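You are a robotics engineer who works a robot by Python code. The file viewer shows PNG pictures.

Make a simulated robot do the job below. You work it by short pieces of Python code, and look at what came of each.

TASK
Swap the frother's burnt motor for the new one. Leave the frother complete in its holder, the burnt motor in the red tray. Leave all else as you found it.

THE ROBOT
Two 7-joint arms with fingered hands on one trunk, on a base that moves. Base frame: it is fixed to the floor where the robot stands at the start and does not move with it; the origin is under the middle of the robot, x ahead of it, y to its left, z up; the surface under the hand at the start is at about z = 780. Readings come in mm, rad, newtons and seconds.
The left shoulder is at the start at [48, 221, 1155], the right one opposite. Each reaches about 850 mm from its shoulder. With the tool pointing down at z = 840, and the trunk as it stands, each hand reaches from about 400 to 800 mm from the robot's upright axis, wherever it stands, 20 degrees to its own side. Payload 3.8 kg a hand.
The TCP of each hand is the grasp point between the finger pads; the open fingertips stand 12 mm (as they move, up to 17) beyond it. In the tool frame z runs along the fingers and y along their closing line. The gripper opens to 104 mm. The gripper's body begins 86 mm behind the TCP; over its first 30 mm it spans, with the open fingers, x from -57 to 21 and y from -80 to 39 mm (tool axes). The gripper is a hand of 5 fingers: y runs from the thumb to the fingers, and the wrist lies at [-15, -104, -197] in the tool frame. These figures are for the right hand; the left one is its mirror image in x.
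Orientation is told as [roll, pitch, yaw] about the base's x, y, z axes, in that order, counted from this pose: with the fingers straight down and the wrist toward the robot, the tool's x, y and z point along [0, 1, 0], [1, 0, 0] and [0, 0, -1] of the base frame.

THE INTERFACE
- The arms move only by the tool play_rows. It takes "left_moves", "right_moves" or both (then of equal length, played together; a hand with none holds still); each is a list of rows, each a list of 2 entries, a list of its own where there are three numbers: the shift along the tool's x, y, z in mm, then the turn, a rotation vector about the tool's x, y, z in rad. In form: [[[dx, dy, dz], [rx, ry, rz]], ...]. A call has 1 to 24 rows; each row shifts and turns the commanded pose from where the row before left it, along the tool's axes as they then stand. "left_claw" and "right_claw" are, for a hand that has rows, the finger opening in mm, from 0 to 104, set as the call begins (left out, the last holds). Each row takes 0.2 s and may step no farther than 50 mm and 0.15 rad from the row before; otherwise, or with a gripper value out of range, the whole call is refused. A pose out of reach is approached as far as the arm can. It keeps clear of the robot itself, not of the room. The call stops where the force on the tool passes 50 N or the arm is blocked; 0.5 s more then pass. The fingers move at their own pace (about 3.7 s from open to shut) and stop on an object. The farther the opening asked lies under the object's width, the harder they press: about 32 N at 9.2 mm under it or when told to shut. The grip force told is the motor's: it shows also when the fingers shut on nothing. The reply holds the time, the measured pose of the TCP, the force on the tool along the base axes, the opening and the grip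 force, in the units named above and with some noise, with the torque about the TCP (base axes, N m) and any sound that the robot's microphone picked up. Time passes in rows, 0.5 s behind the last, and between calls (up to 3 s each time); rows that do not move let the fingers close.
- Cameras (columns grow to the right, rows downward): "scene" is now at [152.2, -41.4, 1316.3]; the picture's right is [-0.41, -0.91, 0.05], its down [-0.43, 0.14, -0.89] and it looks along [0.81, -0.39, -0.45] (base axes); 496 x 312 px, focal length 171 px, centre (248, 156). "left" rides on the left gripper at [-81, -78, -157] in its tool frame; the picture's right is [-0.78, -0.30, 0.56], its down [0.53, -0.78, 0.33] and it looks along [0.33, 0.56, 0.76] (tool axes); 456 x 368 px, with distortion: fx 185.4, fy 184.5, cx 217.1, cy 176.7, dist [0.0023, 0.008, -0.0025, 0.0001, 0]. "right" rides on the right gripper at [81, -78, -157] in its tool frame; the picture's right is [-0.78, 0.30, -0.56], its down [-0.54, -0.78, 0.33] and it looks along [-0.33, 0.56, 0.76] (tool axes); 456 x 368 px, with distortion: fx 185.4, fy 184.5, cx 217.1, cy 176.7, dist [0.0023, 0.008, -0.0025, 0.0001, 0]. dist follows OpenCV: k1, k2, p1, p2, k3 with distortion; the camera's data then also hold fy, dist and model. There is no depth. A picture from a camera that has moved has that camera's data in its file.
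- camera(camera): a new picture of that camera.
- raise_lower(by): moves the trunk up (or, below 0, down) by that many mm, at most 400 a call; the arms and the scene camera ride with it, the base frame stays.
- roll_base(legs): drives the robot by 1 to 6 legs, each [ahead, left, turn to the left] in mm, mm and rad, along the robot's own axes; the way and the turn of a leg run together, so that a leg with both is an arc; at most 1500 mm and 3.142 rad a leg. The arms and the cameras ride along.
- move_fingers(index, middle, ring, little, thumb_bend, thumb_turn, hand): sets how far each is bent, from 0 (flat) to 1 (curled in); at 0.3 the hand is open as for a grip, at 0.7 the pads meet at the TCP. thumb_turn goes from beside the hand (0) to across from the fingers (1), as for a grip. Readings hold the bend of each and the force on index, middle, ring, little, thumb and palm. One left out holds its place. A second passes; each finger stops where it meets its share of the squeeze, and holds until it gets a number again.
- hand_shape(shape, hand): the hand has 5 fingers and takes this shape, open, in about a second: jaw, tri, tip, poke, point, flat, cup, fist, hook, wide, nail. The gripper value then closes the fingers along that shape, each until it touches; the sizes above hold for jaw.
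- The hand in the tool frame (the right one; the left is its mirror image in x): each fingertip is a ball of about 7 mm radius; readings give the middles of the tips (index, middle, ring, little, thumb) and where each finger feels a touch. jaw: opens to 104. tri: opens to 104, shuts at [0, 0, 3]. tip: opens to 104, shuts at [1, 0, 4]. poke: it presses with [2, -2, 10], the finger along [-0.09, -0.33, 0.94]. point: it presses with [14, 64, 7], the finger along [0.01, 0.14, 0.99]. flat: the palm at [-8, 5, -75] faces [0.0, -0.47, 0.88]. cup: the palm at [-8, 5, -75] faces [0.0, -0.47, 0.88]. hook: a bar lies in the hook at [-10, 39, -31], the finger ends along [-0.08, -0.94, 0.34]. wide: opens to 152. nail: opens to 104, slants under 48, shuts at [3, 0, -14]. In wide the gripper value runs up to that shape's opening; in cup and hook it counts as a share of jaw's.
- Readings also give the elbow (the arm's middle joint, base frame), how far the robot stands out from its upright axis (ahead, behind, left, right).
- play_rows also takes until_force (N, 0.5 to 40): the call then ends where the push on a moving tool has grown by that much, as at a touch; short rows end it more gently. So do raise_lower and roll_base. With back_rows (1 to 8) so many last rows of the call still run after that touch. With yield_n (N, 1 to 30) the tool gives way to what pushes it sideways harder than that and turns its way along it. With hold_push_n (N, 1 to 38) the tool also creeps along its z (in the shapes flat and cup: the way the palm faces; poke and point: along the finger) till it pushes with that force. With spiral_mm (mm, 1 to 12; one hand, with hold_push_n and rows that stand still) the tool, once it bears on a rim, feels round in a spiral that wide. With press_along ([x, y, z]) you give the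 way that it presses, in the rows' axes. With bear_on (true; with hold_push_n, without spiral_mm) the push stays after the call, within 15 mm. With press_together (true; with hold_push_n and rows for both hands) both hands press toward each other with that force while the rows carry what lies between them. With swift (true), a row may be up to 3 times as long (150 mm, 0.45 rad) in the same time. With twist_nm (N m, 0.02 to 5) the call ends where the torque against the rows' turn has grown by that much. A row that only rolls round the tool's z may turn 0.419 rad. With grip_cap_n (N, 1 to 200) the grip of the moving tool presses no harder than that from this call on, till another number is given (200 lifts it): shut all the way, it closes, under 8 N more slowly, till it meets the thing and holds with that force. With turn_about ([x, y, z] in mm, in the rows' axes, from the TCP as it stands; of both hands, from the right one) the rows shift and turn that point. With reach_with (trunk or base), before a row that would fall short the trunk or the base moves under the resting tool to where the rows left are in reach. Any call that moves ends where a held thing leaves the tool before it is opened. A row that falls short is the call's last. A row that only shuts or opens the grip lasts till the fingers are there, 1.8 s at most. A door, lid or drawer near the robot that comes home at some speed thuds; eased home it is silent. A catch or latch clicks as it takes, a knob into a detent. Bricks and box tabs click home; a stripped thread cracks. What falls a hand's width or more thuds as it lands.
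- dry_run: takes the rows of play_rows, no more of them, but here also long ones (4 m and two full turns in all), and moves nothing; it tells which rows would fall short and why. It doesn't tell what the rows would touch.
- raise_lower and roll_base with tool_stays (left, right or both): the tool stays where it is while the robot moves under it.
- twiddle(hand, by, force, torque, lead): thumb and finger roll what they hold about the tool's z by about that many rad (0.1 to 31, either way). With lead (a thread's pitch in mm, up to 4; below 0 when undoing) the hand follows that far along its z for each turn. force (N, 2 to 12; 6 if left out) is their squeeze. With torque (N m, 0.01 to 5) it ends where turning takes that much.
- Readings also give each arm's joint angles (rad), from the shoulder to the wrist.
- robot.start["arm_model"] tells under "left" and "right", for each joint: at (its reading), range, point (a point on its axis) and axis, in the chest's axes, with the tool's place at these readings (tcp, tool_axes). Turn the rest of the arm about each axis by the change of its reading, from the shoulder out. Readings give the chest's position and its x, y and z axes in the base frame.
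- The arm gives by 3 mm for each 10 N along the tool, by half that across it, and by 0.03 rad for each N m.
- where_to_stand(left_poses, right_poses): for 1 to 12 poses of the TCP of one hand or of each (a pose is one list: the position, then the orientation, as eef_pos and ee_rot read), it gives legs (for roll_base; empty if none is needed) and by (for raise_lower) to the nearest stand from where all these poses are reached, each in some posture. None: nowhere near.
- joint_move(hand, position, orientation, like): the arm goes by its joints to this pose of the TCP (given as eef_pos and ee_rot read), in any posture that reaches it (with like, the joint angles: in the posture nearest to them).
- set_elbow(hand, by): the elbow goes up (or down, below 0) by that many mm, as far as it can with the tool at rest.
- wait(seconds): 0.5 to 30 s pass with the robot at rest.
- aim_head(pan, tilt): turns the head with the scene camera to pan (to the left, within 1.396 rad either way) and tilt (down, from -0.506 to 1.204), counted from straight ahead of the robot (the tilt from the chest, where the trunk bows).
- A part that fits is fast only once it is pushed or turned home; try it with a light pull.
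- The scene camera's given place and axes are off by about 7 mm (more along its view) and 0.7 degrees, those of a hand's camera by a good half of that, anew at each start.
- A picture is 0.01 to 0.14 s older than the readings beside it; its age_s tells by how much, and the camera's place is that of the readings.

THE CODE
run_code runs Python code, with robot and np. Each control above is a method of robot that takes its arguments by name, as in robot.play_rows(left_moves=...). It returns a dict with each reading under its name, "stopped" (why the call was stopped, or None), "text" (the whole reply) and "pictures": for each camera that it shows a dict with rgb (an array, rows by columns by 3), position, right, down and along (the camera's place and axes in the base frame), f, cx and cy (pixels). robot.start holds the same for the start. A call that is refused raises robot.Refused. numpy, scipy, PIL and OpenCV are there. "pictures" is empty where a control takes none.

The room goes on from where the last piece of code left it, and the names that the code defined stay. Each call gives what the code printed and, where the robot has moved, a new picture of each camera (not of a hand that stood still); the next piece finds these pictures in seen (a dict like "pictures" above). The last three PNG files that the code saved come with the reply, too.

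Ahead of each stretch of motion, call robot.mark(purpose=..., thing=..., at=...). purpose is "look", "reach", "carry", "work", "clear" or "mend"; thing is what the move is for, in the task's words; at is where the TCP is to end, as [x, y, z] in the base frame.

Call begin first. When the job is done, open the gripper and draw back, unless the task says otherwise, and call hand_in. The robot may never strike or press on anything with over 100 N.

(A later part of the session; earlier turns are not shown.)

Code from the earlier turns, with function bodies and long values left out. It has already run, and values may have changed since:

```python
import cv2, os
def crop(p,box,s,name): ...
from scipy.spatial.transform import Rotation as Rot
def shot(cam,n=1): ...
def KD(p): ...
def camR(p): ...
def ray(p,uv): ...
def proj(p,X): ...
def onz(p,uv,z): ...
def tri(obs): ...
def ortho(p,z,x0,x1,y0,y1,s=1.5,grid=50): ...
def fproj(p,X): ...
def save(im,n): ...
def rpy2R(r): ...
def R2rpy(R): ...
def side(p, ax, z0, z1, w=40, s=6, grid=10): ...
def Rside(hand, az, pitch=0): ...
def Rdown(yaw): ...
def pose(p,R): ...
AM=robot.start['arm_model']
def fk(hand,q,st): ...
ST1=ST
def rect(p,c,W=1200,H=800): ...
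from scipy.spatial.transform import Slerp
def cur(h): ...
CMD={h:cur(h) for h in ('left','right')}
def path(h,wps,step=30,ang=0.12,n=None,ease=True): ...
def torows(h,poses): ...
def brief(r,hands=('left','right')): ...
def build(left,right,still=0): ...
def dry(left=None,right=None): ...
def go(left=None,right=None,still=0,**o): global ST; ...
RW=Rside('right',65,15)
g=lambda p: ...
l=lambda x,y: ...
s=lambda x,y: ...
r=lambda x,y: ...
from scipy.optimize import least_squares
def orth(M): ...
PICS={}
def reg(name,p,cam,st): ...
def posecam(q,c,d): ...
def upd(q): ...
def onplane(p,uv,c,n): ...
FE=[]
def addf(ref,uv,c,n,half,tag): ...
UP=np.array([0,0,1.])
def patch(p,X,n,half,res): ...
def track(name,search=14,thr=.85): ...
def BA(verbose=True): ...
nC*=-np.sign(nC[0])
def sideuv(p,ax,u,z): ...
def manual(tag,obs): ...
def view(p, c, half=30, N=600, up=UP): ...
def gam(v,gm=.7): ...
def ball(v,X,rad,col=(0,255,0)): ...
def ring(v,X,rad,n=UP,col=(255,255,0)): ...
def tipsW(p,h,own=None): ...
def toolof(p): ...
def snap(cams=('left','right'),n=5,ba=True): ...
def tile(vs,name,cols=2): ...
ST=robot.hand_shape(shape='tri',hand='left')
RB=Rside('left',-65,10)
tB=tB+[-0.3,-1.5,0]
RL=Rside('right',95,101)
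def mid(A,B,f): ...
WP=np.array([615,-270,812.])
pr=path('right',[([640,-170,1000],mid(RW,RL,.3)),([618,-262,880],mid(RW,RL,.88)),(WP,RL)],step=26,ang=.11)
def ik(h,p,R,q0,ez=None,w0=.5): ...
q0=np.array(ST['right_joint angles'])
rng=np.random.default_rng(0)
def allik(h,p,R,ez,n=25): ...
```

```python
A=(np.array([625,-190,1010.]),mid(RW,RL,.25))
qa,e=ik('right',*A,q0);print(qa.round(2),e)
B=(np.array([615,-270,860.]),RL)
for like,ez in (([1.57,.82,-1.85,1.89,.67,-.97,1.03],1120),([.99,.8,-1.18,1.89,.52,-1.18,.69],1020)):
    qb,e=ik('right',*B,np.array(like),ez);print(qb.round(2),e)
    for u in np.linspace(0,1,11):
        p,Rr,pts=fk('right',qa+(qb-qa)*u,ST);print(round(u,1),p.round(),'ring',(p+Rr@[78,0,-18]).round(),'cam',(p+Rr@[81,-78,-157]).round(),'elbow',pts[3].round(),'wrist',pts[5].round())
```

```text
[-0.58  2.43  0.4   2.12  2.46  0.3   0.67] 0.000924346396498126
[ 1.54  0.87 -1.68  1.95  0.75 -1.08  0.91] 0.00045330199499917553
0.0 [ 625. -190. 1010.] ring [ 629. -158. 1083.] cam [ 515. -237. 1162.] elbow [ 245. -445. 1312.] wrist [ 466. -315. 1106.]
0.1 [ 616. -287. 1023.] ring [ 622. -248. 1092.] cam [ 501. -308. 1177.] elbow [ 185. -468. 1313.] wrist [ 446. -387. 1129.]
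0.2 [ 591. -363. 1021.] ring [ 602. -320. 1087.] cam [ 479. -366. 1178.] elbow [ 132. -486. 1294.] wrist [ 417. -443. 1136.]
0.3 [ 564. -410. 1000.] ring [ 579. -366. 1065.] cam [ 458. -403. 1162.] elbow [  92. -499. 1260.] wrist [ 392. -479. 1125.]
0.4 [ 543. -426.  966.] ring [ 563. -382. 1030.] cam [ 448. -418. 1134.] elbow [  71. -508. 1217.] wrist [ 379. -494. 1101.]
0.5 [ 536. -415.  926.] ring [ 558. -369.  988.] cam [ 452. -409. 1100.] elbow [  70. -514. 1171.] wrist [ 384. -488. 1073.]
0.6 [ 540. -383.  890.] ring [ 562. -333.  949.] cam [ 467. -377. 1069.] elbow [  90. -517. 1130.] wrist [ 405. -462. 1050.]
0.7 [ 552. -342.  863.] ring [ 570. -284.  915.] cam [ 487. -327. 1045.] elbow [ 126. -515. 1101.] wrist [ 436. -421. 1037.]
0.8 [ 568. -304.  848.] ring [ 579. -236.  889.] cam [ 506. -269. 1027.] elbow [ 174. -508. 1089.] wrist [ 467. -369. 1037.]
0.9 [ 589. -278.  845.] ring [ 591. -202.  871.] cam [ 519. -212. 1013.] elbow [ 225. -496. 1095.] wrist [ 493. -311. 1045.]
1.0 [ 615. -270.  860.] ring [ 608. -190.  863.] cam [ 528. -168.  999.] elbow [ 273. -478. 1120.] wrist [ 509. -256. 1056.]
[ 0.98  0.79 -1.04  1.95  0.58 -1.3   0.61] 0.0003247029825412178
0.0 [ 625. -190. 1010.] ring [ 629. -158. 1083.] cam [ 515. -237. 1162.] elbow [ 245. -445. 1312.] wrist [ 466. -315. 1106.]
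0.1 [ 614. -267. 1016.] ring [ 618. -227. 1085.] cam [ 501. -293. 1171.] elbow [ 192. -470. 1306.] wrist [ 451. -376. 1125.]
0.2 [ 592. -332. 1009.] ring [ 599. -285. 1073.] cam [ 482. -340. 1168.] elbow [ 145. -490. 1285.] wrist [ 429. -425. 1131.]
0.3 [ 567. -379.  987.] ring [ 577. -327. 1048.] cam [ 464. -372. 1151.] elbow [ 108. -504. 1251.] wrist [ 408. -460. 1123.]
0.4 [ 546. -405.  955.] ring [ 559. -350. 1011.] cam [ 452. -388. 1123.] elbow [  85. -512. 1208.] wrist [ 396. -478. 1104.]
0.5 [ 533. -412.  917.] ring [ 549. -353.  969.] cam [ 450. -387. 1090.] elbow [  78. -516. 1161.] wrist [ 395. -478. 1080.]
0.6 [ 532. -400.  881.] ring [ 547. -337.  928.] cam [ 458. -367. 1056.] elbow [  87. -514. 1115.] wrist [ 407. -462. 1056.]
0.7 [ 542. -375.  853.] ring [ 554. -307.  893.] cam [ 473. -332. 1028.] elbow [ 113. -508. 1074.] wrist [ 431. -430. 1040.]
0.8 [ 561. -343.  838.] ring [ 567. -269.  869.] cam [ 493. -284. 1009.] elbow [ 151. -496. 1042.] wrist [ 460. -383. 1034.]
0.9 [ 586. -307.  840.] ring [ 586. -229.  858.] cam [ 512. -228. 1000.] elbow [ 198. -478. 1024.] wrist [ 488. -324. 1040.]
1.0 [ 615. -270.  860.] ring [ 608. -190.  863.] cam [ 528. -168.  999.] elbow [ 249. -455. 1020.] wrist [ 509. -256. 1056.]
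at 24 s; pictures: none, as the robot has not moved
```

```python
robot.mark(purpose='carry',thing="frother's whisk",at=[615,-270,793])
A=(np.array([643,-150,1012.]),mid(RW,RL,.1))
go(right=path('right',[A],step=16))
B=(np.array([615,-270,895.]),RL)
qb,e=ik('right',*B,np.array([1.4,.85,-1.55,1.95,.7,-1.1,.85]),1090)
ST=robot.joint_move(hand='right',position=[float(v) for v in B[0]],orientation=[float(v) for v in R2rpy(RL)],like=[float(v) for v in qb]);brief(ST);print(ST['right_joint angles'])
CMD['right']=B if not ST['stopped'] else cur('right')
L,R,S=snap(('left','right','scene'))
c=B[0]+RL@[35,0,-5]
tile([gam(view(p,c,70,600)) for p in (L,R)],'a.png')
tile([gam(view(p,[656,-106,955],35,600)) for p in (L,R)],'b.png')
```

```text
t 25.1 stopped: None {'left_touch': [[-9.8, 10.8, 3.8], [9.5, 12.4, 3.8], None, None, [-0.2, -11.1, 3.8]], 'right_touch': [[0.3, 7.7, 4.7], None, None, None, [1.0, -3.3, 2.9]], "right joints allow a turn about the tool's z of": [0.349, -1.571]}
  right [641.7, -148.4, 1011.7] [1.165, -0.035, -0.394] F [-0.2, -0.4, 0.3] T [-0.03, 0.04, 0.0] w 8.3 g 20.0 ff [18.4, 0.0, 0.1, 0.0, 18.3, 0.0]
   err right [-1.3  1.6 -0.3] [ 0.003 -0.    -0.002] q [-0.796, 2.435, 0.567, 2.101, 2.515, 0.483, 0.709] elbow [275.1, -449.0, 1274.6]
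t 29.9 stopped: None {'left_touch': [[-4.0, 11.8, 3.2], [8.5, 11.9, 3.3], None, None, [1.4, -11.3, 3.1]], 'right_touch': [[0.7, 6.2, 4.2], None, None, None, [1.1, -5.2, 3.2]]}
  left [655.0, -103.9, 869.5] [-1.397, 0.0, 0.437] F [0.1, 0.4, -0.5] T [0.0, -0.01, -0.01] w 15.1 g 29.8 ff [15.7, 14.8, 0.1, 0.1, 28.6, 0.0]
  right [614.5, -271.8, 894.6] [-0.193, 0.001, 0.089] F [-0.8, -1.0, 0.0] T [0.03, -0.01, -0.01] w 8.0 g 20.1 ff [18.3, 0.1, 0.1, 0.0, 18.3, 0.1]
[1.33, 0.878, -1.339, 1.984, 0.757, -1.248, 0.745]
pics [('L11', 15), ('R11', 12), ('S11', 23)]
at 30 s; pictures: scene, right, a.png, b.png
```

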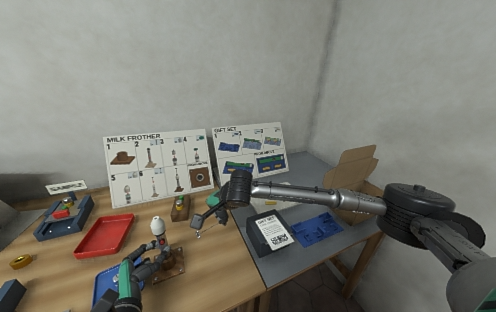

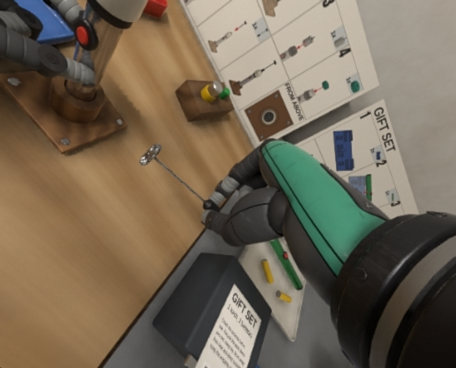

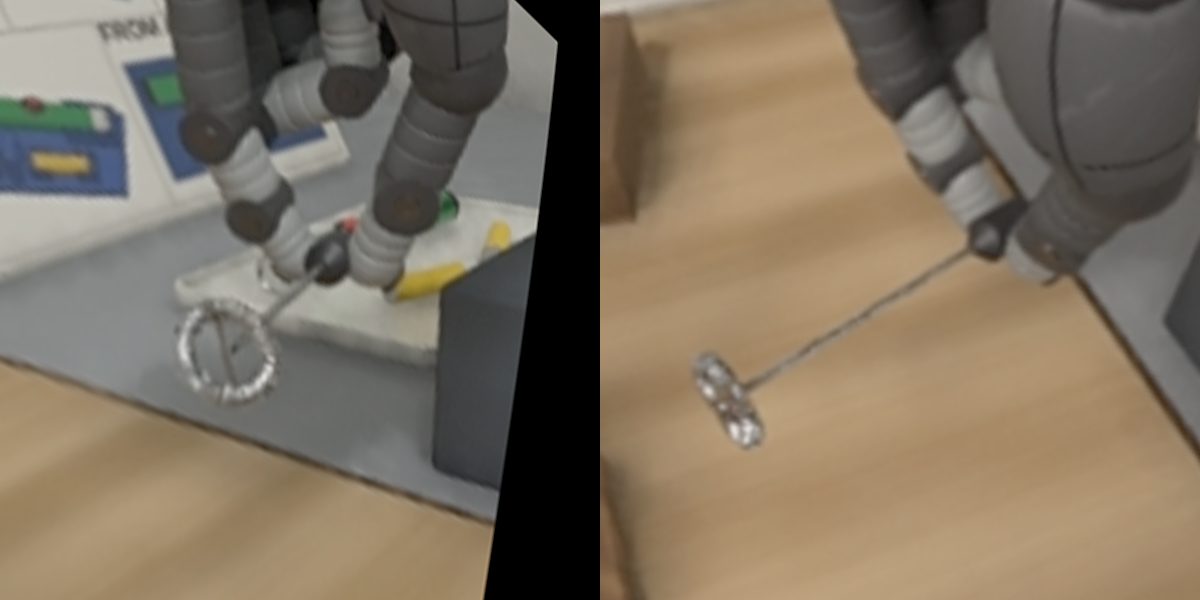

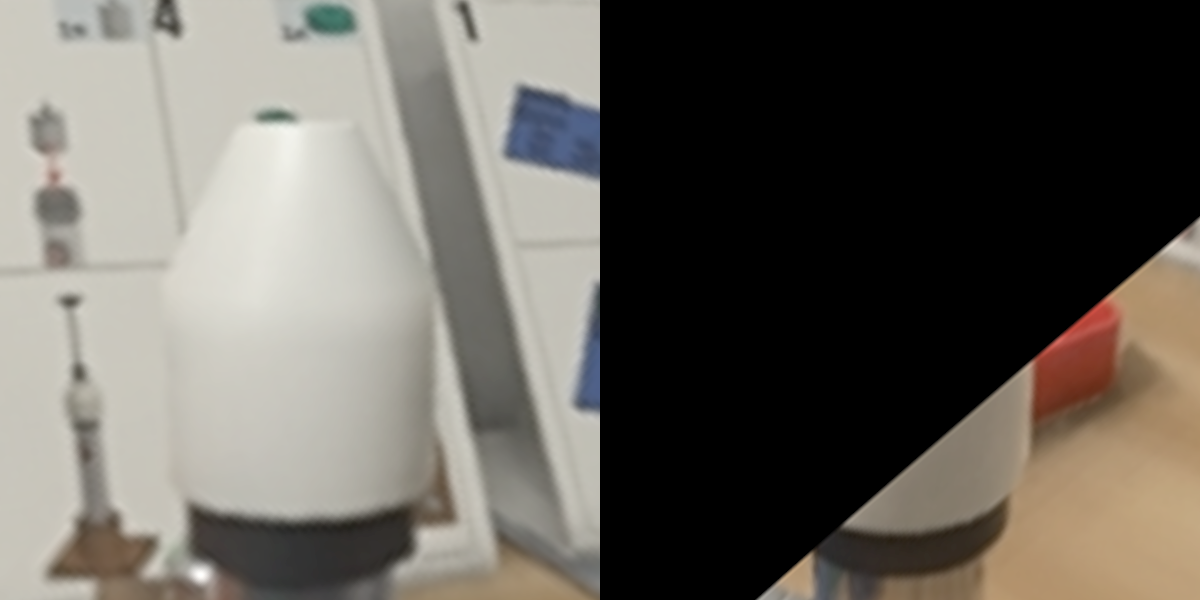

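```python
vL,vR=[view(p,c,70,600) for p in (L,R)]
rg_=tri([(vL,(227,351)),(vR,(128,399))]);hb=tri([(vL,(320,267)),(vR,(380,244))]);print(rg_,hb)
d=rg_[0]-hb[0];print(np.degrees(np.arctan2(d[2],np.hypot(*d[:2]))),np.degrees(np.arctan2(d[1],d[0])))
def tablez(p,q,c,half=50):
    out=[]
    for z in np.arange(772,796,1.):
        a=patch(p,np.array([*c,z]),UP,half,1)[0];b=patch(q,np.array([*c,z]),UP,half,1)[0]
        hp=lambda x:cv2.GaussianBlur(x,(0,0),2)-cv2.GaussianBlur(x,(0,0),10)
        out.append((np.corrcoef(hp(a).ravel(),hp(b).ravel())[0,1],z))
    return max(out)
print(tablez(L,R,(570,-230)),tablez(PICS['L1'],R,(570,-220)),tablez(PICS['R1'],PICS['L1'],(600,-240)),tablez(PICS['L0'],R,(630,-240)))
go(right=path('right',[([620,-265,808],RL)],step=22))
go(right=path('right',[([620,-265,788],RL)],n=14,ease=False),until_force=2.5)
print(ST['right_fingertips'])
L,R=snap()
c=CMD['right'][0]+RL@[35,0,-5]
tile([gam(view(p,c,70,600)) for p in (L,R)],'a.png')
```

```text
(array([ 609.9, -189. ,  898.4]), [0.3, 0.3]) (array([ 615.6, -261.9,  892.1]), [0.8, 0.8])
4.924260318230758 94.47082083549522
(np.float64(0.6077101572880867), np.float64(781.0)) (np.float64(0.9723894371800046), np.float64(779.0)) (np.float64(0.9900400996894435), np.float64(783.0)) (np.float64(0.469011768275742), np.float64(786.0))
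t 31.9 stopped: None {'left_touch': [[-2.8, 11.4, 3.1], [8.1, 12.2, 3.8], None, None, [1.1, -11.1, 3.8]], 'right_touch': [[1.4, 8.2, 3.6], None, None, None, [0.5, -4.5, 3.4]], "right joints allow a turn about the tool's z of": [1.396, -3.316]}
  right [621.7, -265.8, 808.1] [-0.193, -0.001, 0.089] F [0.8, -0.1, -0.3] T [0.02, 0.0, -0.01] w 8.0 g 19.9 ff [18.4, 0.1, 0.0, 0.0, 18.3, 0.0]
   err right [ 1.7 -0.8  0.1] [-0.001 -0.001  0.002] q [1.183, 0.813, -1.401, 1.866, 0.576, -1.112, 0.801] elbow [266.6, -462.6, 1049.3]
t 35.2 stopped: stopped in row 14 (right hand): the force on the tool changed by as much as was asked; the commanded pose now lies on the row's line, as far along as the tool got {'left_touch': [[-3.3, 9.7, 3.0], [10.3, 11.8, 4.1], None, None, [2.2, -11.0, 3.1]], 'right_touch': [[0.8, 5.9, 3.2], None, None, None, [0.1, -5.2, 2.7]], "right joints allow a turn about the tool's z of": [2.443, -3.142], 'stopped in row 14 (right hand)': "the force on the tool changed by as much as was asked; the commanded pose now lies on the row's line, as far along as the tool got"}
  right [621.0, -264.5, 792.0] [-0.193, -0.001, 0.089] F [-0.2, -0.3, 1.6] T [-0.04, 0.04, -0.01] w 8.0 g 20.0 ff [19.1, 0.0, 0.0, 0.0, 20.3, 0.0]
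   err right [1.  0.5 4. ] [-0.001 -0.001  0.002] q [1.175, 0.801, -1.433, 1.838, 0.548, -1.079, 0.822] elbow [262.7, -459.5, 1045.4]
[[0.7, 9.3, 3.8], [-7.5, -1.3, -58.5], [-24.7, -3.9, -65.1], [-36.6, -4.6, -70.1], [0.3, -10.3, 3.1]]
pics [('L12', 15), ('R12', 10)]
at 35 s; pictures: scene, right, a.png
```

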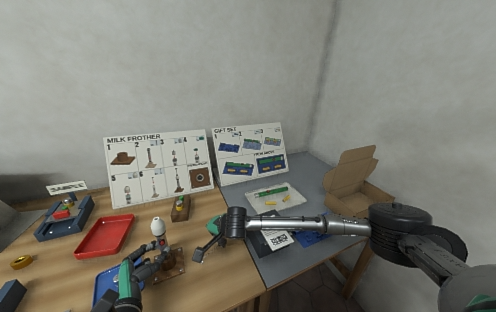

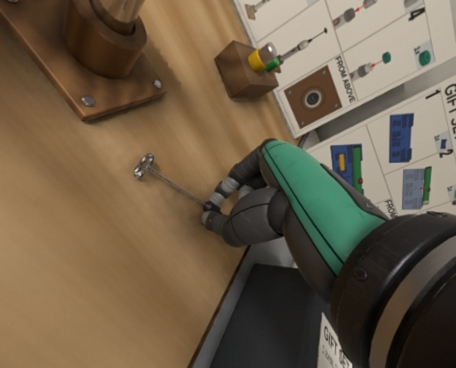

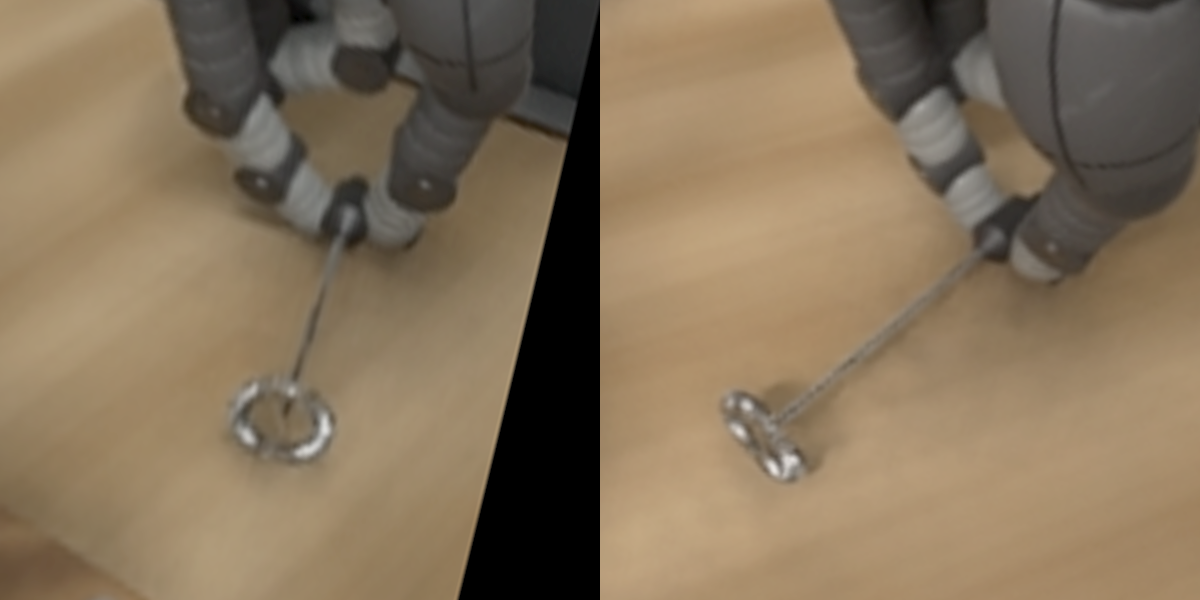

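```python
vL,vR=[view(p,c,70,600) for p in (L,R)]
rg_=tri([(vL,(282,419)),(vR,(165,436))]);hb=tri([(vL,(346,224)),(vR,(388,246))]);print(rg_,hb)
d=rg_[0]-hb[0];print(np.degrees(np.arctan2(d[2],np.hypot(*d[:2]))),np.degrees(np.arctan2(d[1],d[0])),toolof(R)[0])
CMD['right']=(np.array([620,-265,791.3]),RL)
robot.mark(purpose='clear',thing="frother's whisk",at=[620,-265,830])
go(right=path('right',[([620,-265,792],RL)],n=1),still=4,right_claw=24)
L,R=snap()
tile([gam(view(p,c,70,600)) for p in (L,R)],'a.png')
```

```text
(array([ 603.7, -185.1,  796.3]), [0.3, 0.3]) (array([ 615. , -252.9,  796.6]), [0.6, 0.6])
-0.25007013233750713 99.46232220802558 [ 619.65654835 -264.52171217  792.51477269]
t 38.0 stopped: None {'left_mean force': [-0.83, -0.15, 1.94], 'left_touch': [[-11.1, 9.1, 4.8], [8.4, 11.6, 3.7], None, None, [0.1, -11.8, 3.2]], 'right_mean force': [-0.12, 0.16, 0.57], 'right_touch': [[3.1, 20.5, 12.7], None, None, None, None], "right joints allow a turn about the tool's z of": [2.443, -3.142]}
  right [621.9, -264.5, 791.7] [-0.193, -0.001, 0.089] F [-0.5, 0.7, 0.7] T [0.02, -0.05, -0.02] w 24.8 g 0.1 ff [0.5, 0.0, 0.1, 0.0, 0.0, 0.1]
   err right [ 1.9  0.5 -0.3] [-0.001 -0.001  0.002] q [1.175, 0.801, -1.433, 1.836, 0.548, -1.077, 0.822] elbow [262.7, -459.5, 1045.4]
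pics [('L13', 15), ('R13', 10)]
at 38 s; pictures: scene, right, a.png
```

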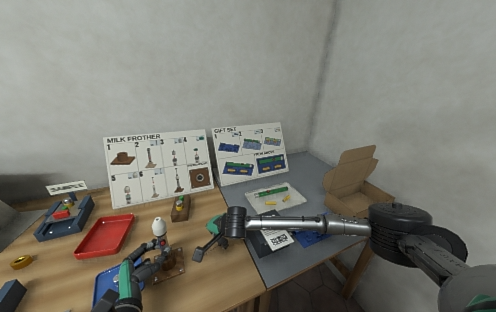

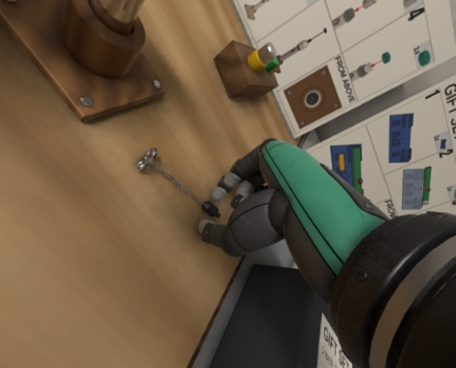

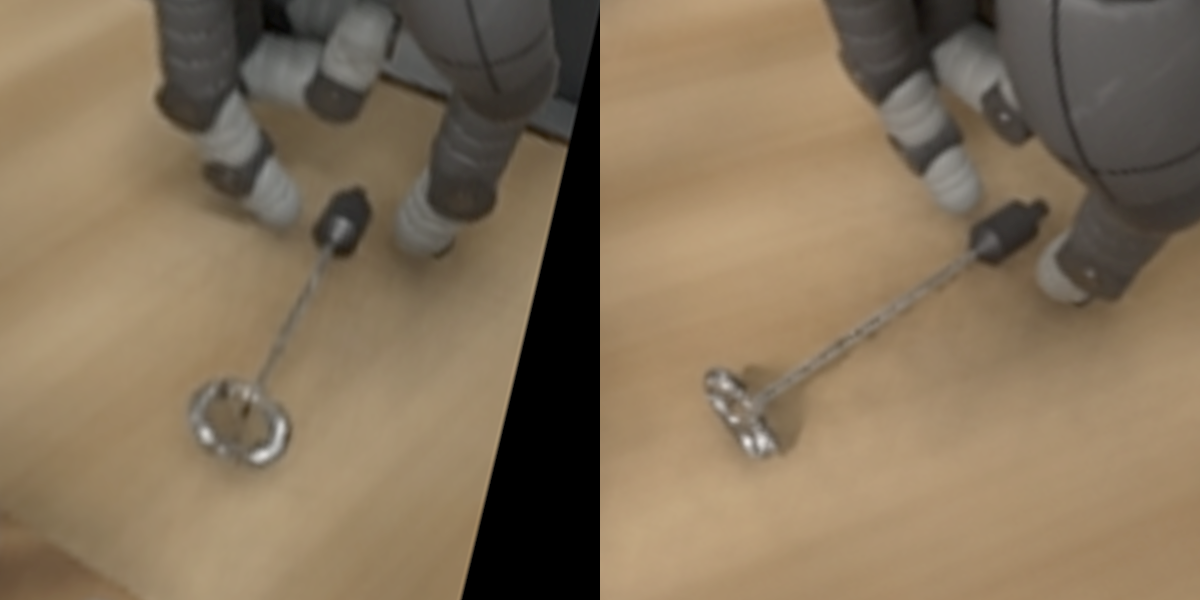

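```python
RC=Rdown(40)
pr=path('right',[([620,-262,840],mid(RL,RC,.1)),([636,-195,985],mid(RL,RC,.7)),([656,-106,1005],RC)],step=28)
dry(right=pr+[(np.array([656,-106,949.]),RC)])
robot.mark(purpose='reach',thing="frother's nose cap",at=[656,-106,949])
go(right=pr,right_claw=60)
ST=robot.hand_shape(shape='tri',hand='right');print(ST['right_fingertips'],ST['right_width'])
L,R,S=snap(('left','right','scene'))
AX=np.array([656,-106.])
save(np.hstack([side(p,AX,890,1000,28,7) for p in (L,R,S)]),'c.png')
```

```text
every row is in reach
right fingertips at the last pose, as now bent (base frame): [[671.0, -94.0, 945.0], [659.0, -115.0, 996.0], [667.0, -129.0, 1004.0], [673.0, -139.0, 1011.0], [641.0, -119.0, 946.0]]
t 41.1 stopped: None {'left_touch': [[-10.7, 9.7, 3.6], [8.1, 11.3, 4.0], None, None, [0.7, -12.2, 3.0]], "right joints allow a turn about the tool's z of": [2.793, -1.571]}
  right [655.8, -106.0, 1006.1] [-0.001, 0.003, 0.7] F [-0.4, 0.4, 0.2] T [0.02, 0.01, -0.04] w 59.0 g 0.1 ff [0.0, 0.0, 0.0, 0.0, 0.0, 0.0]
   err right [-0.2 -0.   1.1] [-0.003  0.002  0.002] q [1.527, 0.496, -1.229, 1.656, 1.332, -1.203, 0.166] elbow [355.1, -403.1, 1121.6]
[[8.6, 57.6, 2.8], [-9.6, 52.1, 4.8], [-25.2, -6.4, -54.1], [-35.6, -7.3, -62.3], [0.3, -59.4, 1.6]] 95.1
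pics [('L14', 13), ('R14', 12), ('S14', 16)]
at 42 s; pictures: scene, right, c.png
```

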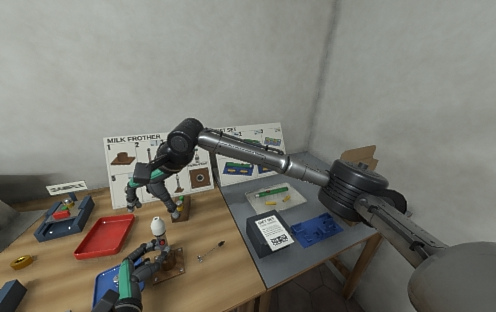

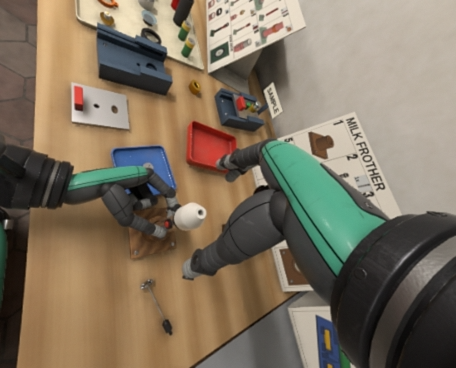

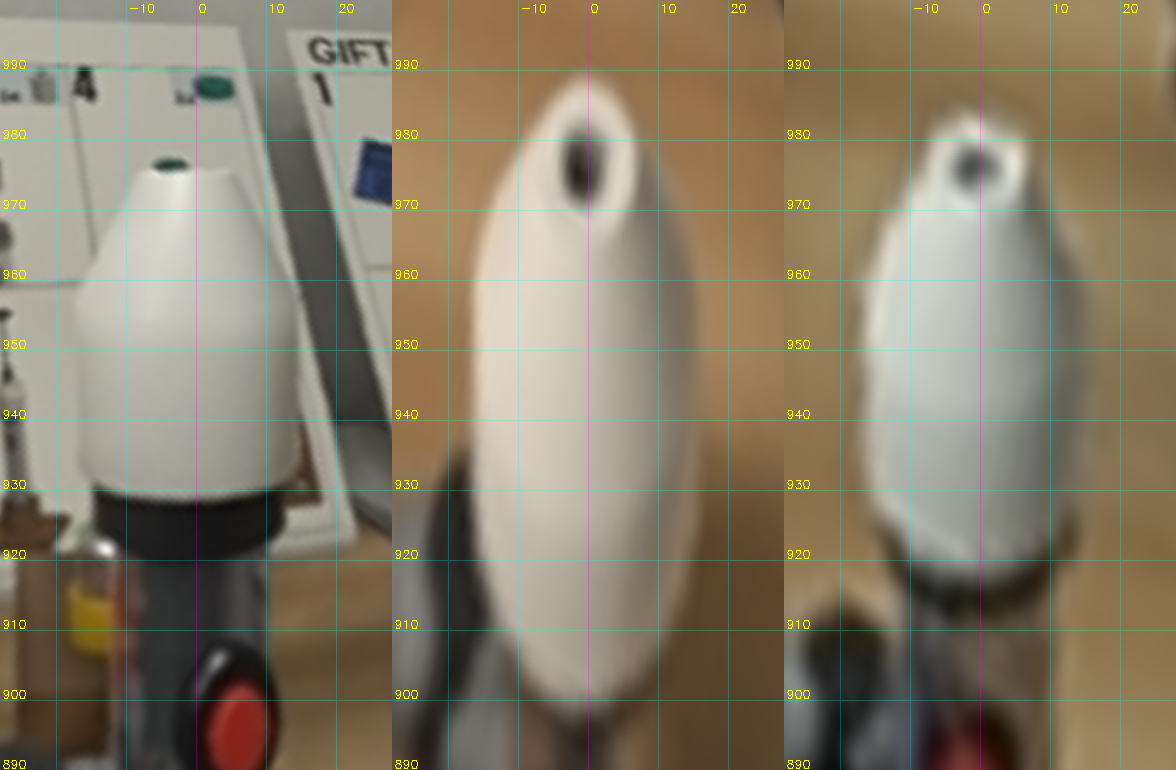

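```python
print(tri([(L,sideuv(L,AX,-1.3,976)),(R,sideuv(R,AX,-.6,976.7)),(S,sideuv(S,AX,-.7,976.3))]))
CAPREF=dict(L=L,R=R,S=S)
AX=np.array([656.8,-105.3])
tC=np.array([657.3,-105,947.5])
go(right=path('right',[(tC,RC)],step=10),right_claw=42)
L,R=snap();print(ST['right_fingertips'])
vs=[]
for p in (L,R):
    v=gam(view(p,[*AX,950],45,650));T=tipsW(p,'right');[ball(v,T[i],7) for i in (0,1,4)];vs.append(v)
T=tipsW(R,'right');print((T[0]+T[1]+2*T[4])/4,T[[0,1,4]])
tile(vs,'a.png')
```

```text
(array([ 656.7, -105.3,  975.9]), [0.3, 0.2, 0.1])
t 44.1 stopped: None {'left_touch': [[-8.8, 10.7, 3.7], [9.7, 10.8, 4.4], None, None, [0.7, -11.1, 2.2]], "right joints allow a turn about the tool's z of": [2.793, -1.571]}
  right [657.4, -105.6, 946.3] [0.0, -0.001, 0.698] F [0.6, 0.4, -0.1] T [0.01, 0.02, 0.0] w 41.5 g 0.1 ff [0.0, 0.0, 0.0, 0.1, 0.0, 0.0]
   err right [ 0.1 -0.6 -1.2] [ 0.001 -0.001 -0.   ] q [1.428, 0.504, -1.272, 1.658, 1.248, -1.11, 0.157] elbow [348.0, -402.7, 1092.8]
pics [('L15', 9), ('R15', 13)]
[[8.9, 27.9, 4.1], [-9.6, 28.1, 3.4], [-25.2, -6.4, -54.1], [-36.4, -8.4, -62.2], [0.5, -28.5, 3.1]]
[ 656.04601347 -104.99232604  943.07876845] [[ 671.958928    -80.15089349  942.41459243]
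 [ 683.9916908   -94.2049624   943.10435079]
 [ 634.11671754 -122.80672414  943.3980653 ]]
at 44 s; pictures: scene, right, a.png
```

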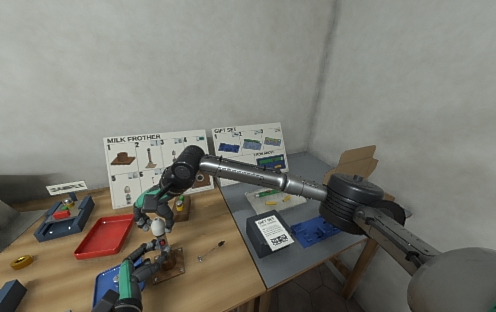

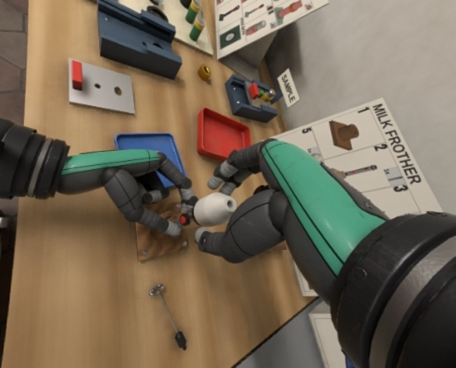

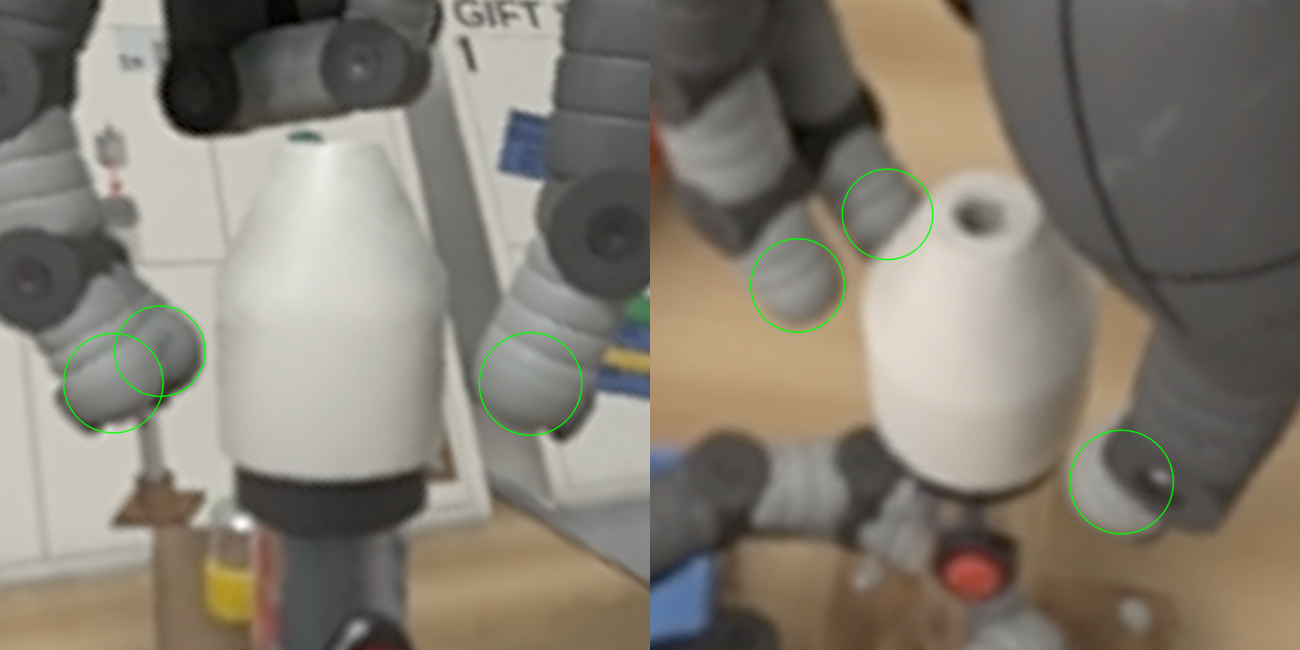

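```python
tC=tC+[0,0,0.7]
go(right=path('right',[(tC,RC)],n=1),still=5,right_claw=0,grip_cap_n=25);print(ST['right_fingertips'])
L,R=snap();CAPG=dict(L=L,R=R,cmd=CMD['right'])
save(np.hstack([side(p,AX,890,1000,40,7) for p in (L,R)]),'b.png')
robot.mark(purpose='work',thing="frother's nose cap",at=[float(v) for v in tC+[0,0,35]])
go(right=path('right',[(tC+[0,0,15],RC)],n=9,ease=False),still=2,until_force=22)
brief(ST,['left'])
L,R=snap()
save(np.hstack([side(p,AX,890,1000,40,7) for p in (L,R)]),'c.png')
```

```text
t 46.5 stopped: None {'left_mean force': [1.46, 0.76, -1.56], 'left_touch': [[-8.7, 10.9, 4.5], [7.6, 10.2, 4.1], None, None, [0.7, -12.0, 2.6]], 'right_mean force': [0.03, 0.24, 0.48], 'right_touch': [[6.3, 13.0, 3.1], [-7.9, 12.5, 4.2], None, None, [-0.2, -16.8, 3.3]], "right joints allow a turn about the tool's z of": [2.793, -1.571]}
  right [657.0, -104.9, 948.5] [0.0, 0.0, 0.698] F [-0.9, 0.1, 0.7] T [-0.01, -0.03, 0.06] w 24.5 g 17.8 ff [7.4, 7.6, 0.0, 0.1, 15.2, 0.0]
   err right [-0.3  0.1  0.3] [ 0.  0. -0.] q [1.431, 0.503, -1.271, 1.656, 1.251, -1.114, 0.154] elbow [347.2, -404.2, 1093.6]
[[8.0, 16.8, 4.5], [-9.9, 16.8, 4.5], [-25.5, -6.5, -65.5], [-37.6, -6.3, -70.1], [-0.6, -22.3, 2.7]]
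pics [('L16', 10), ('R16', 13)]
t 49.0 stopped: None {'left_mean force': [0.24, 2.16, 10.17], 'left_touch': [[-8.9, 10.5, 4.0], [8.3, 11.1, 4.0], None, None, [-1.9, -11.6, 2.9]], 'right_mean force': [0.44, -0.93, -12.06], 'right_touch': [[7.6, 13.3, 4.8], [-8.2, 13.2, 4.2], None, None, [-0.6, -16.0, 2.9]], "right joints allow a turn about the tool's z of": [2.793, -1.571]}
  right [657.8, -104.1, 958.7] [0.0, 0.0, 0.698] F [0.5, -0.9, -12.6] T [0.01, 0.06, -0.01] w 20.6 g 25.2 ff [9.0, 11.5, 0.1, 0.0, 21.1, 0.0]
   err right [ 0.5  0.9 -4.5] [ 0.  0. -0.] q [1.445, 0.497, -1.258, 1.653, 1.264, -1.133, 0.154] elbow [347.3, -404.6, 1098.9]
t 49.0 stopped: None {'left_mean force': [0.24, 2.16, 10.17], 'left_touch': [[-8.9, 10.5, 4.0], [8.3, 11.1, 4.0], None, None, [-1.9, -11.6, 2.9]], 'right_mean force': [0.44, -0.93, -12.06], 'right_touch': [[7.6, 13.3, 4.8], [-8.2, 13.2, 4.2], None, None, [-0.6, -16.0, 2.9]], "right joints allow a turn about the tool's z of": [2.793, -1.571]}
  left [656.2, -103.3, 875.6] [-1.405, -0.006, 0.436] F [0.1, 2.1, 10.3] T [0.0, -0.1, 0.0] w 14.1 g 30.1 ff [15.4, 12.8, 0.0, 0.0, 26.6, 0.1]
pics [('L17', 12), ('R17', 14)]
at 49 s; pictures: scene, right, left, b.png, c.png
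```

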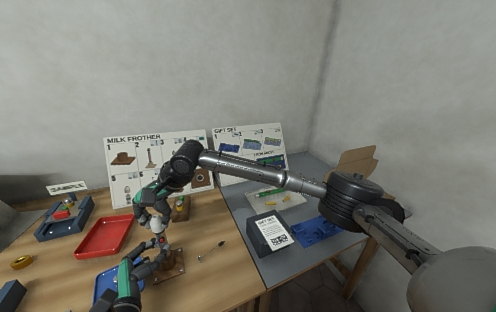

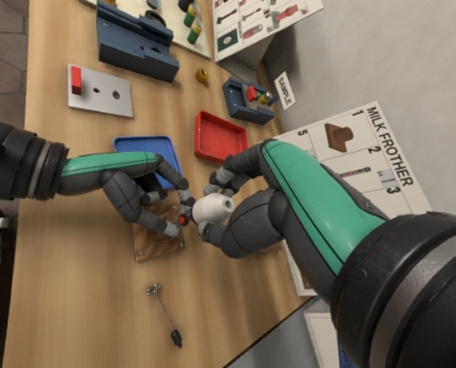

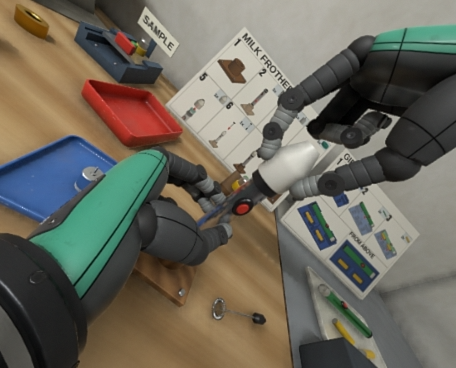

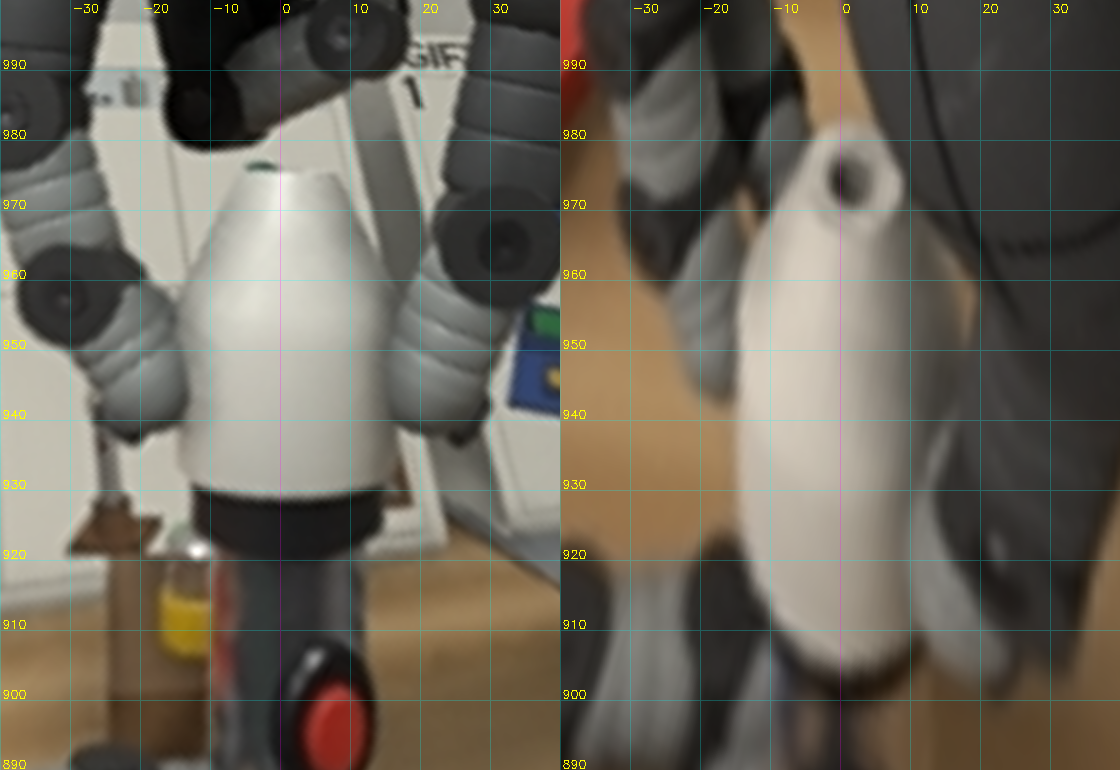

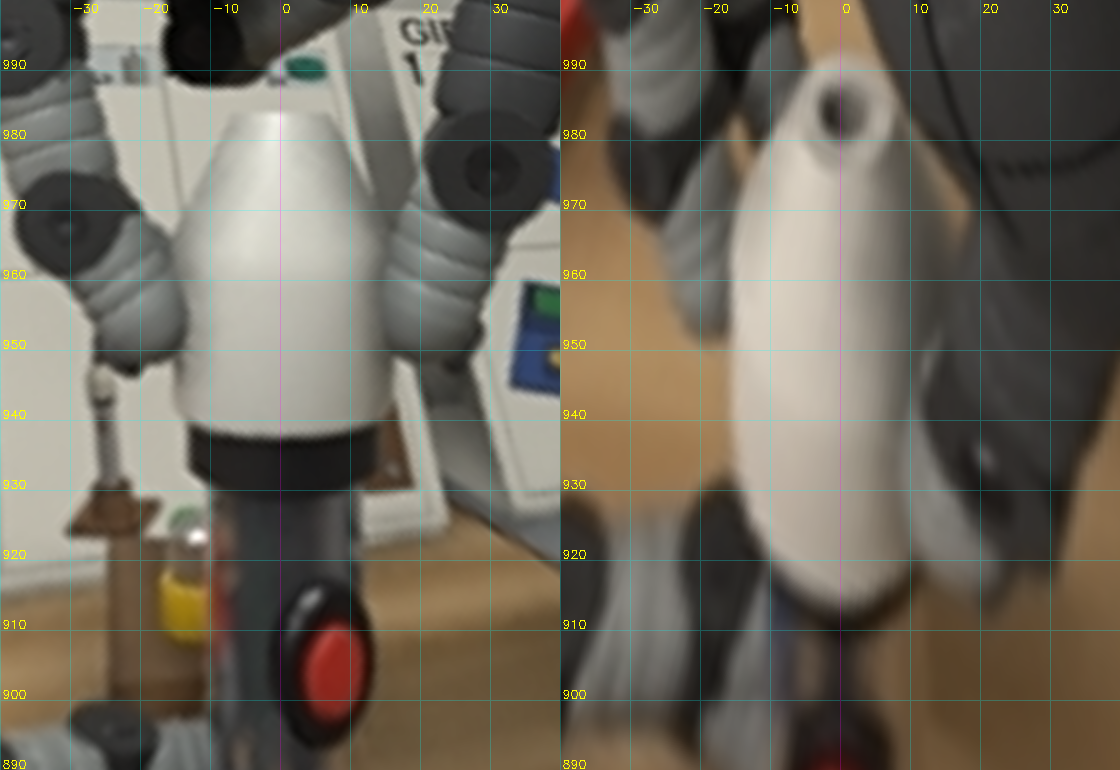

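```python
Xc=np.array([f['X'] for f in FE if f['tag']=='card']);c0=Xc.mean(0)
def cardpatch(p,X,half,res=.2):
    a=np.cross(UP,nC);a/=np.linalg.norm(a);b=np.cross(a,nC);t=np.arange(-half,half,res);A,B=np.meshgrid(t,t)
    uv=fproj(p,X+A.reshape(-1,1)*a+B.reshape(-1,1)*b).reshape(len(t),len(t),2).astype(np.float32)
    return cv2.remap(p['rgb'],uv[...,0],uv[...,1],cv2.INTER_LANCZOS4)
X5=FE[4]['X']+np.array([8,0,15])
ims=[cardpatch(PICS[n],X5,65) for n in ('L0','L1','R2','R3','R10','L7','L11','L13')]
m=np.mean(ims,0).astype(np.float32);m=np.clip(m+1.5*(m-cv2.GaussianBlur(m,(0,0),14)),0,255).astype(np.uint8)
X4=FE[3]['X']
ims2=[cardpatch(PICS[n],X4,65) for n in ('R1','L1','R2','R3','R10','R11')]
m2=np.mean(ims2,0).astype(np.float32);m2=np.clip(m2+1.5*(m2-cv2.GaussianBlur(m2,(0,0),14)),0,255).astype(np.uint8)
tile([m,m2],'a.png')
```

```text
at 49 s; pictures: a.png
```

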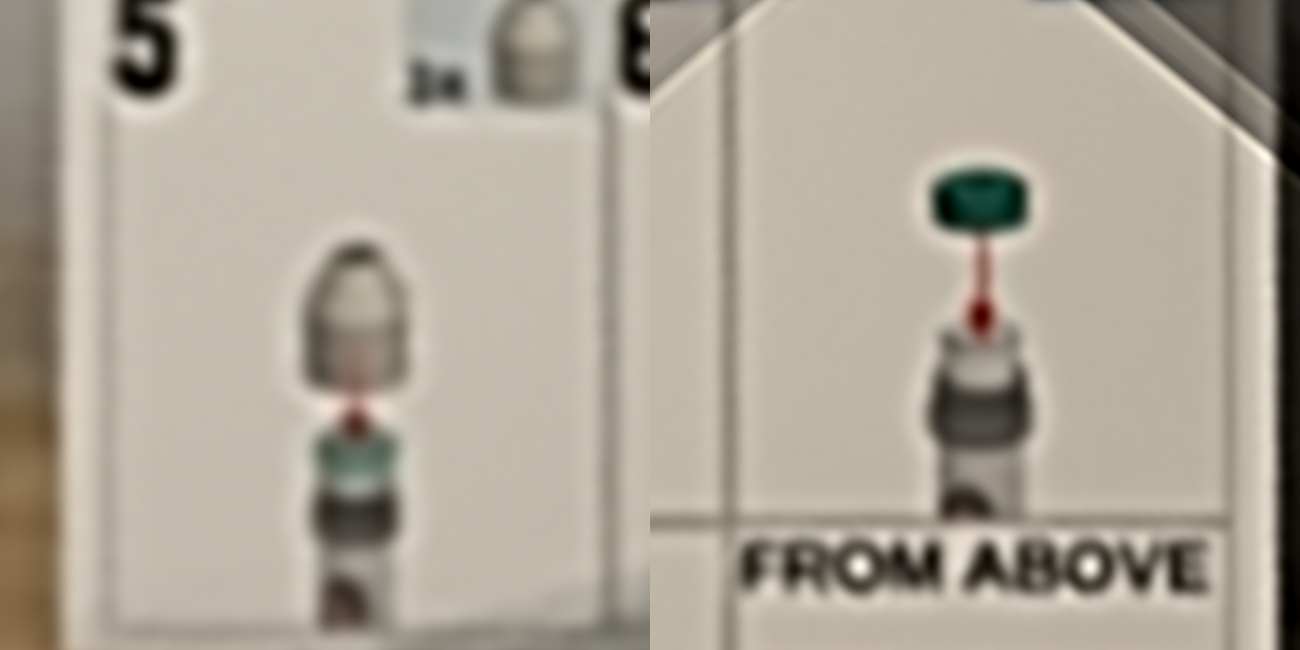

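```python
go(right=path('right',[(tC+[0,0,26],RC)],n=8,ease=False),still=2,until_force=11,grip_cap_n=30)
brief(ST,['left'])
L,R=snap()
save(np.hstack([side(p,AX,900,1020,40,7) for p in (L,R)]),'c.png')
```

```text
t 51.1 stopped: None {'left_mean force': [-1.25, 4.34, 17.79], 'left_touch': [[-7.5, 10.1, 3.6], [10.1, 11.5, 3.9], None, None, [-4.7, -11.3, 3.0]], 'right_mean force': [1.46, -1.34, -20.53], 'right_touch': [[7.1, 13.3, 4.3], [-7.4, 14.4, 4.4], None, None, [-0.2, -16.0, 2.8]], "right joints allow a turn about the tool's z of": [2.793, -1.571]}
  right [658.1, -105.1, 968.4] [0.0, 0.0, 0.698] F [2.0, -1.5, -20.0] T [0.02, -0.02, 0.03] w 19.5 g 30.2 ff [11.9, 14.9, 0.0, 0.0, 24.6, 0.1]
   err right [ 0.8 -0.1 -5.8] [ 0.  0. -0.] q [1.457, 0.496, -1.248, 1.655, 1.272, -1.15, 0.155] elbow [350.8, -403.1, 1101.0]
t 51.1 stopped: None {'left_mean force': [-1.25, 4.34, 17.79], 'left_touch': [[-7.5, 10.1, 3.6], [10.1, 11.5, 3.9], None, None, [-4.7, -11.3, 3.0]], 'right_mean force': [1.46, -1.34, -20.53], 'right_touch': [[7.1, 13.3, 4.3], [-7.4, 14.4, 4.4], None, None, [-0.2, -16.0, 2.8]], "right joints allow a turn about the tool's z of": [2.793, -1.571]}
  left [656.0, -102.5, 879.6] [-1.41, -0.012, 0.434] F [-1.3, 4.1, 17.3] T [0.02, -0.2, -0.02] w 15.0 g 29.8 ff [13.9, 13.9, 0.0, 0.0, 27.5, 0.1]
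pics [('L18', 12), ('R18', 14)]
at 51 s; pictures: scene, right, left, c.png
```

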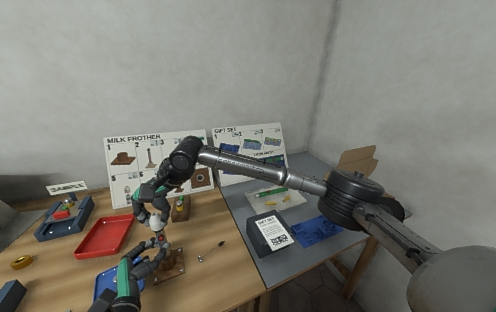

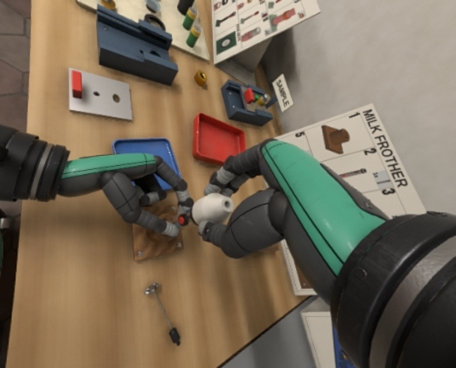

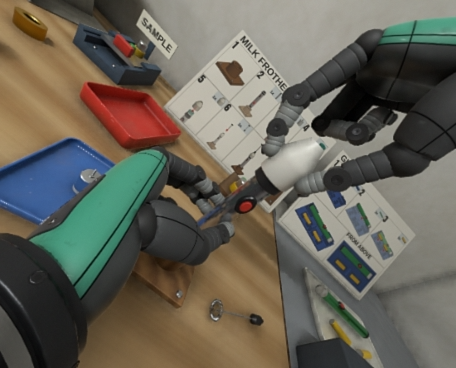

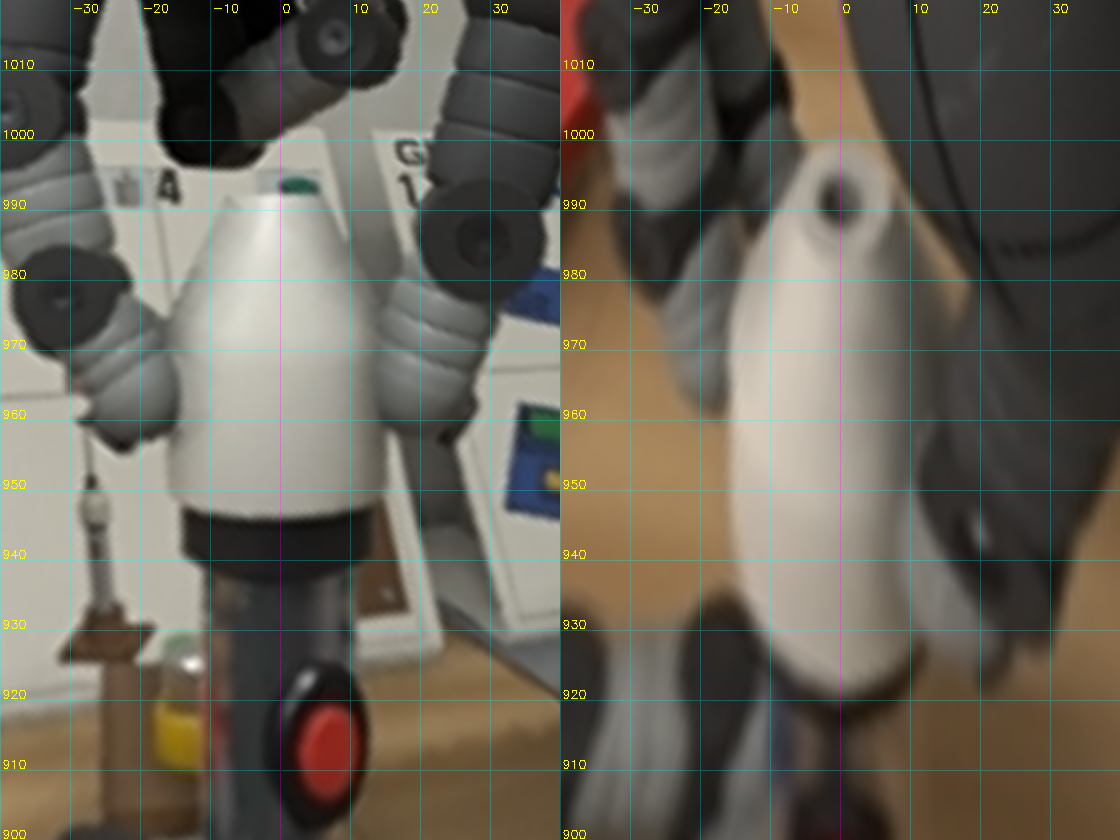

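```python
go(right=path('right',[(tC+[0,0,35],RC)],n=7,ease=False),left=path('left',[(tB+[0,0,-3],RB)],n=7,ease=False),still=2,until_force=11,grip_cap_n=200)
L,R=snap()
save(np.hstack([side(p,AX,900,1020,40,7) for p in (L,R)]),'c.png')
```

```text
t 53.1 stopped: None {'left_mean force': [-2.24, 5.87, 16.89], 'left_touch': [[-11.2, 9.8, 3.6], [8.2, 9.9, 3.8], None, None, [-9.1, -12.4, 1.9]], 'right_mean force': [1.7, -1.41, -17.91], 'right_touch': [[9.0, 13.4, 4.0], [-4.9, 14.2, 3.4], None, None, [-0.7, -14.6, 2.6]], "left joints allow a turn about the tool's z of": [0.175, -2.618], "right joints allow a turn about the tool's z of": [2.793, -1.571]}
  left [656.0, -102.2, 878.0] [-1.411, -0.01, 0.437] F [-2.4, 6.3, 17.3] T [0.03, -0.15, 0.01] w 13.9 g 31.4 ff [15.6, 15.8, 0.0, 0.0, 30.7, 0.0]
  right [656.5, -104.1, 977.7] [-0.003, -0.002, 0.695] F [2.4, -1.6, -19.4] T [0.01, -0.01, 0.07] w 18.5 g 32.0 ff [12.1, 16.9, 0.0, 0.1, 25.4, 0.0]
   err left [ 0.8  3.4 13. ] [-0.009 -0.015  0.001] q [0.101, 0.407, -0.604, 1.962, -0.787, -0.527, 2.567] elbow [279.6, 295.2, 879.8]
   err right [-0.8  0.9 -5.5] [-0.001 -0.003 -0.003] q [1.471, 0.496, -1.237, 1.658, 1.283, -1.168, 0.159] elbow [352.7, -402.3, 1105.1]
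pics [('L19', 14), ('R19', 13)]
at 53 s; pictures: scene, right, c.png
```

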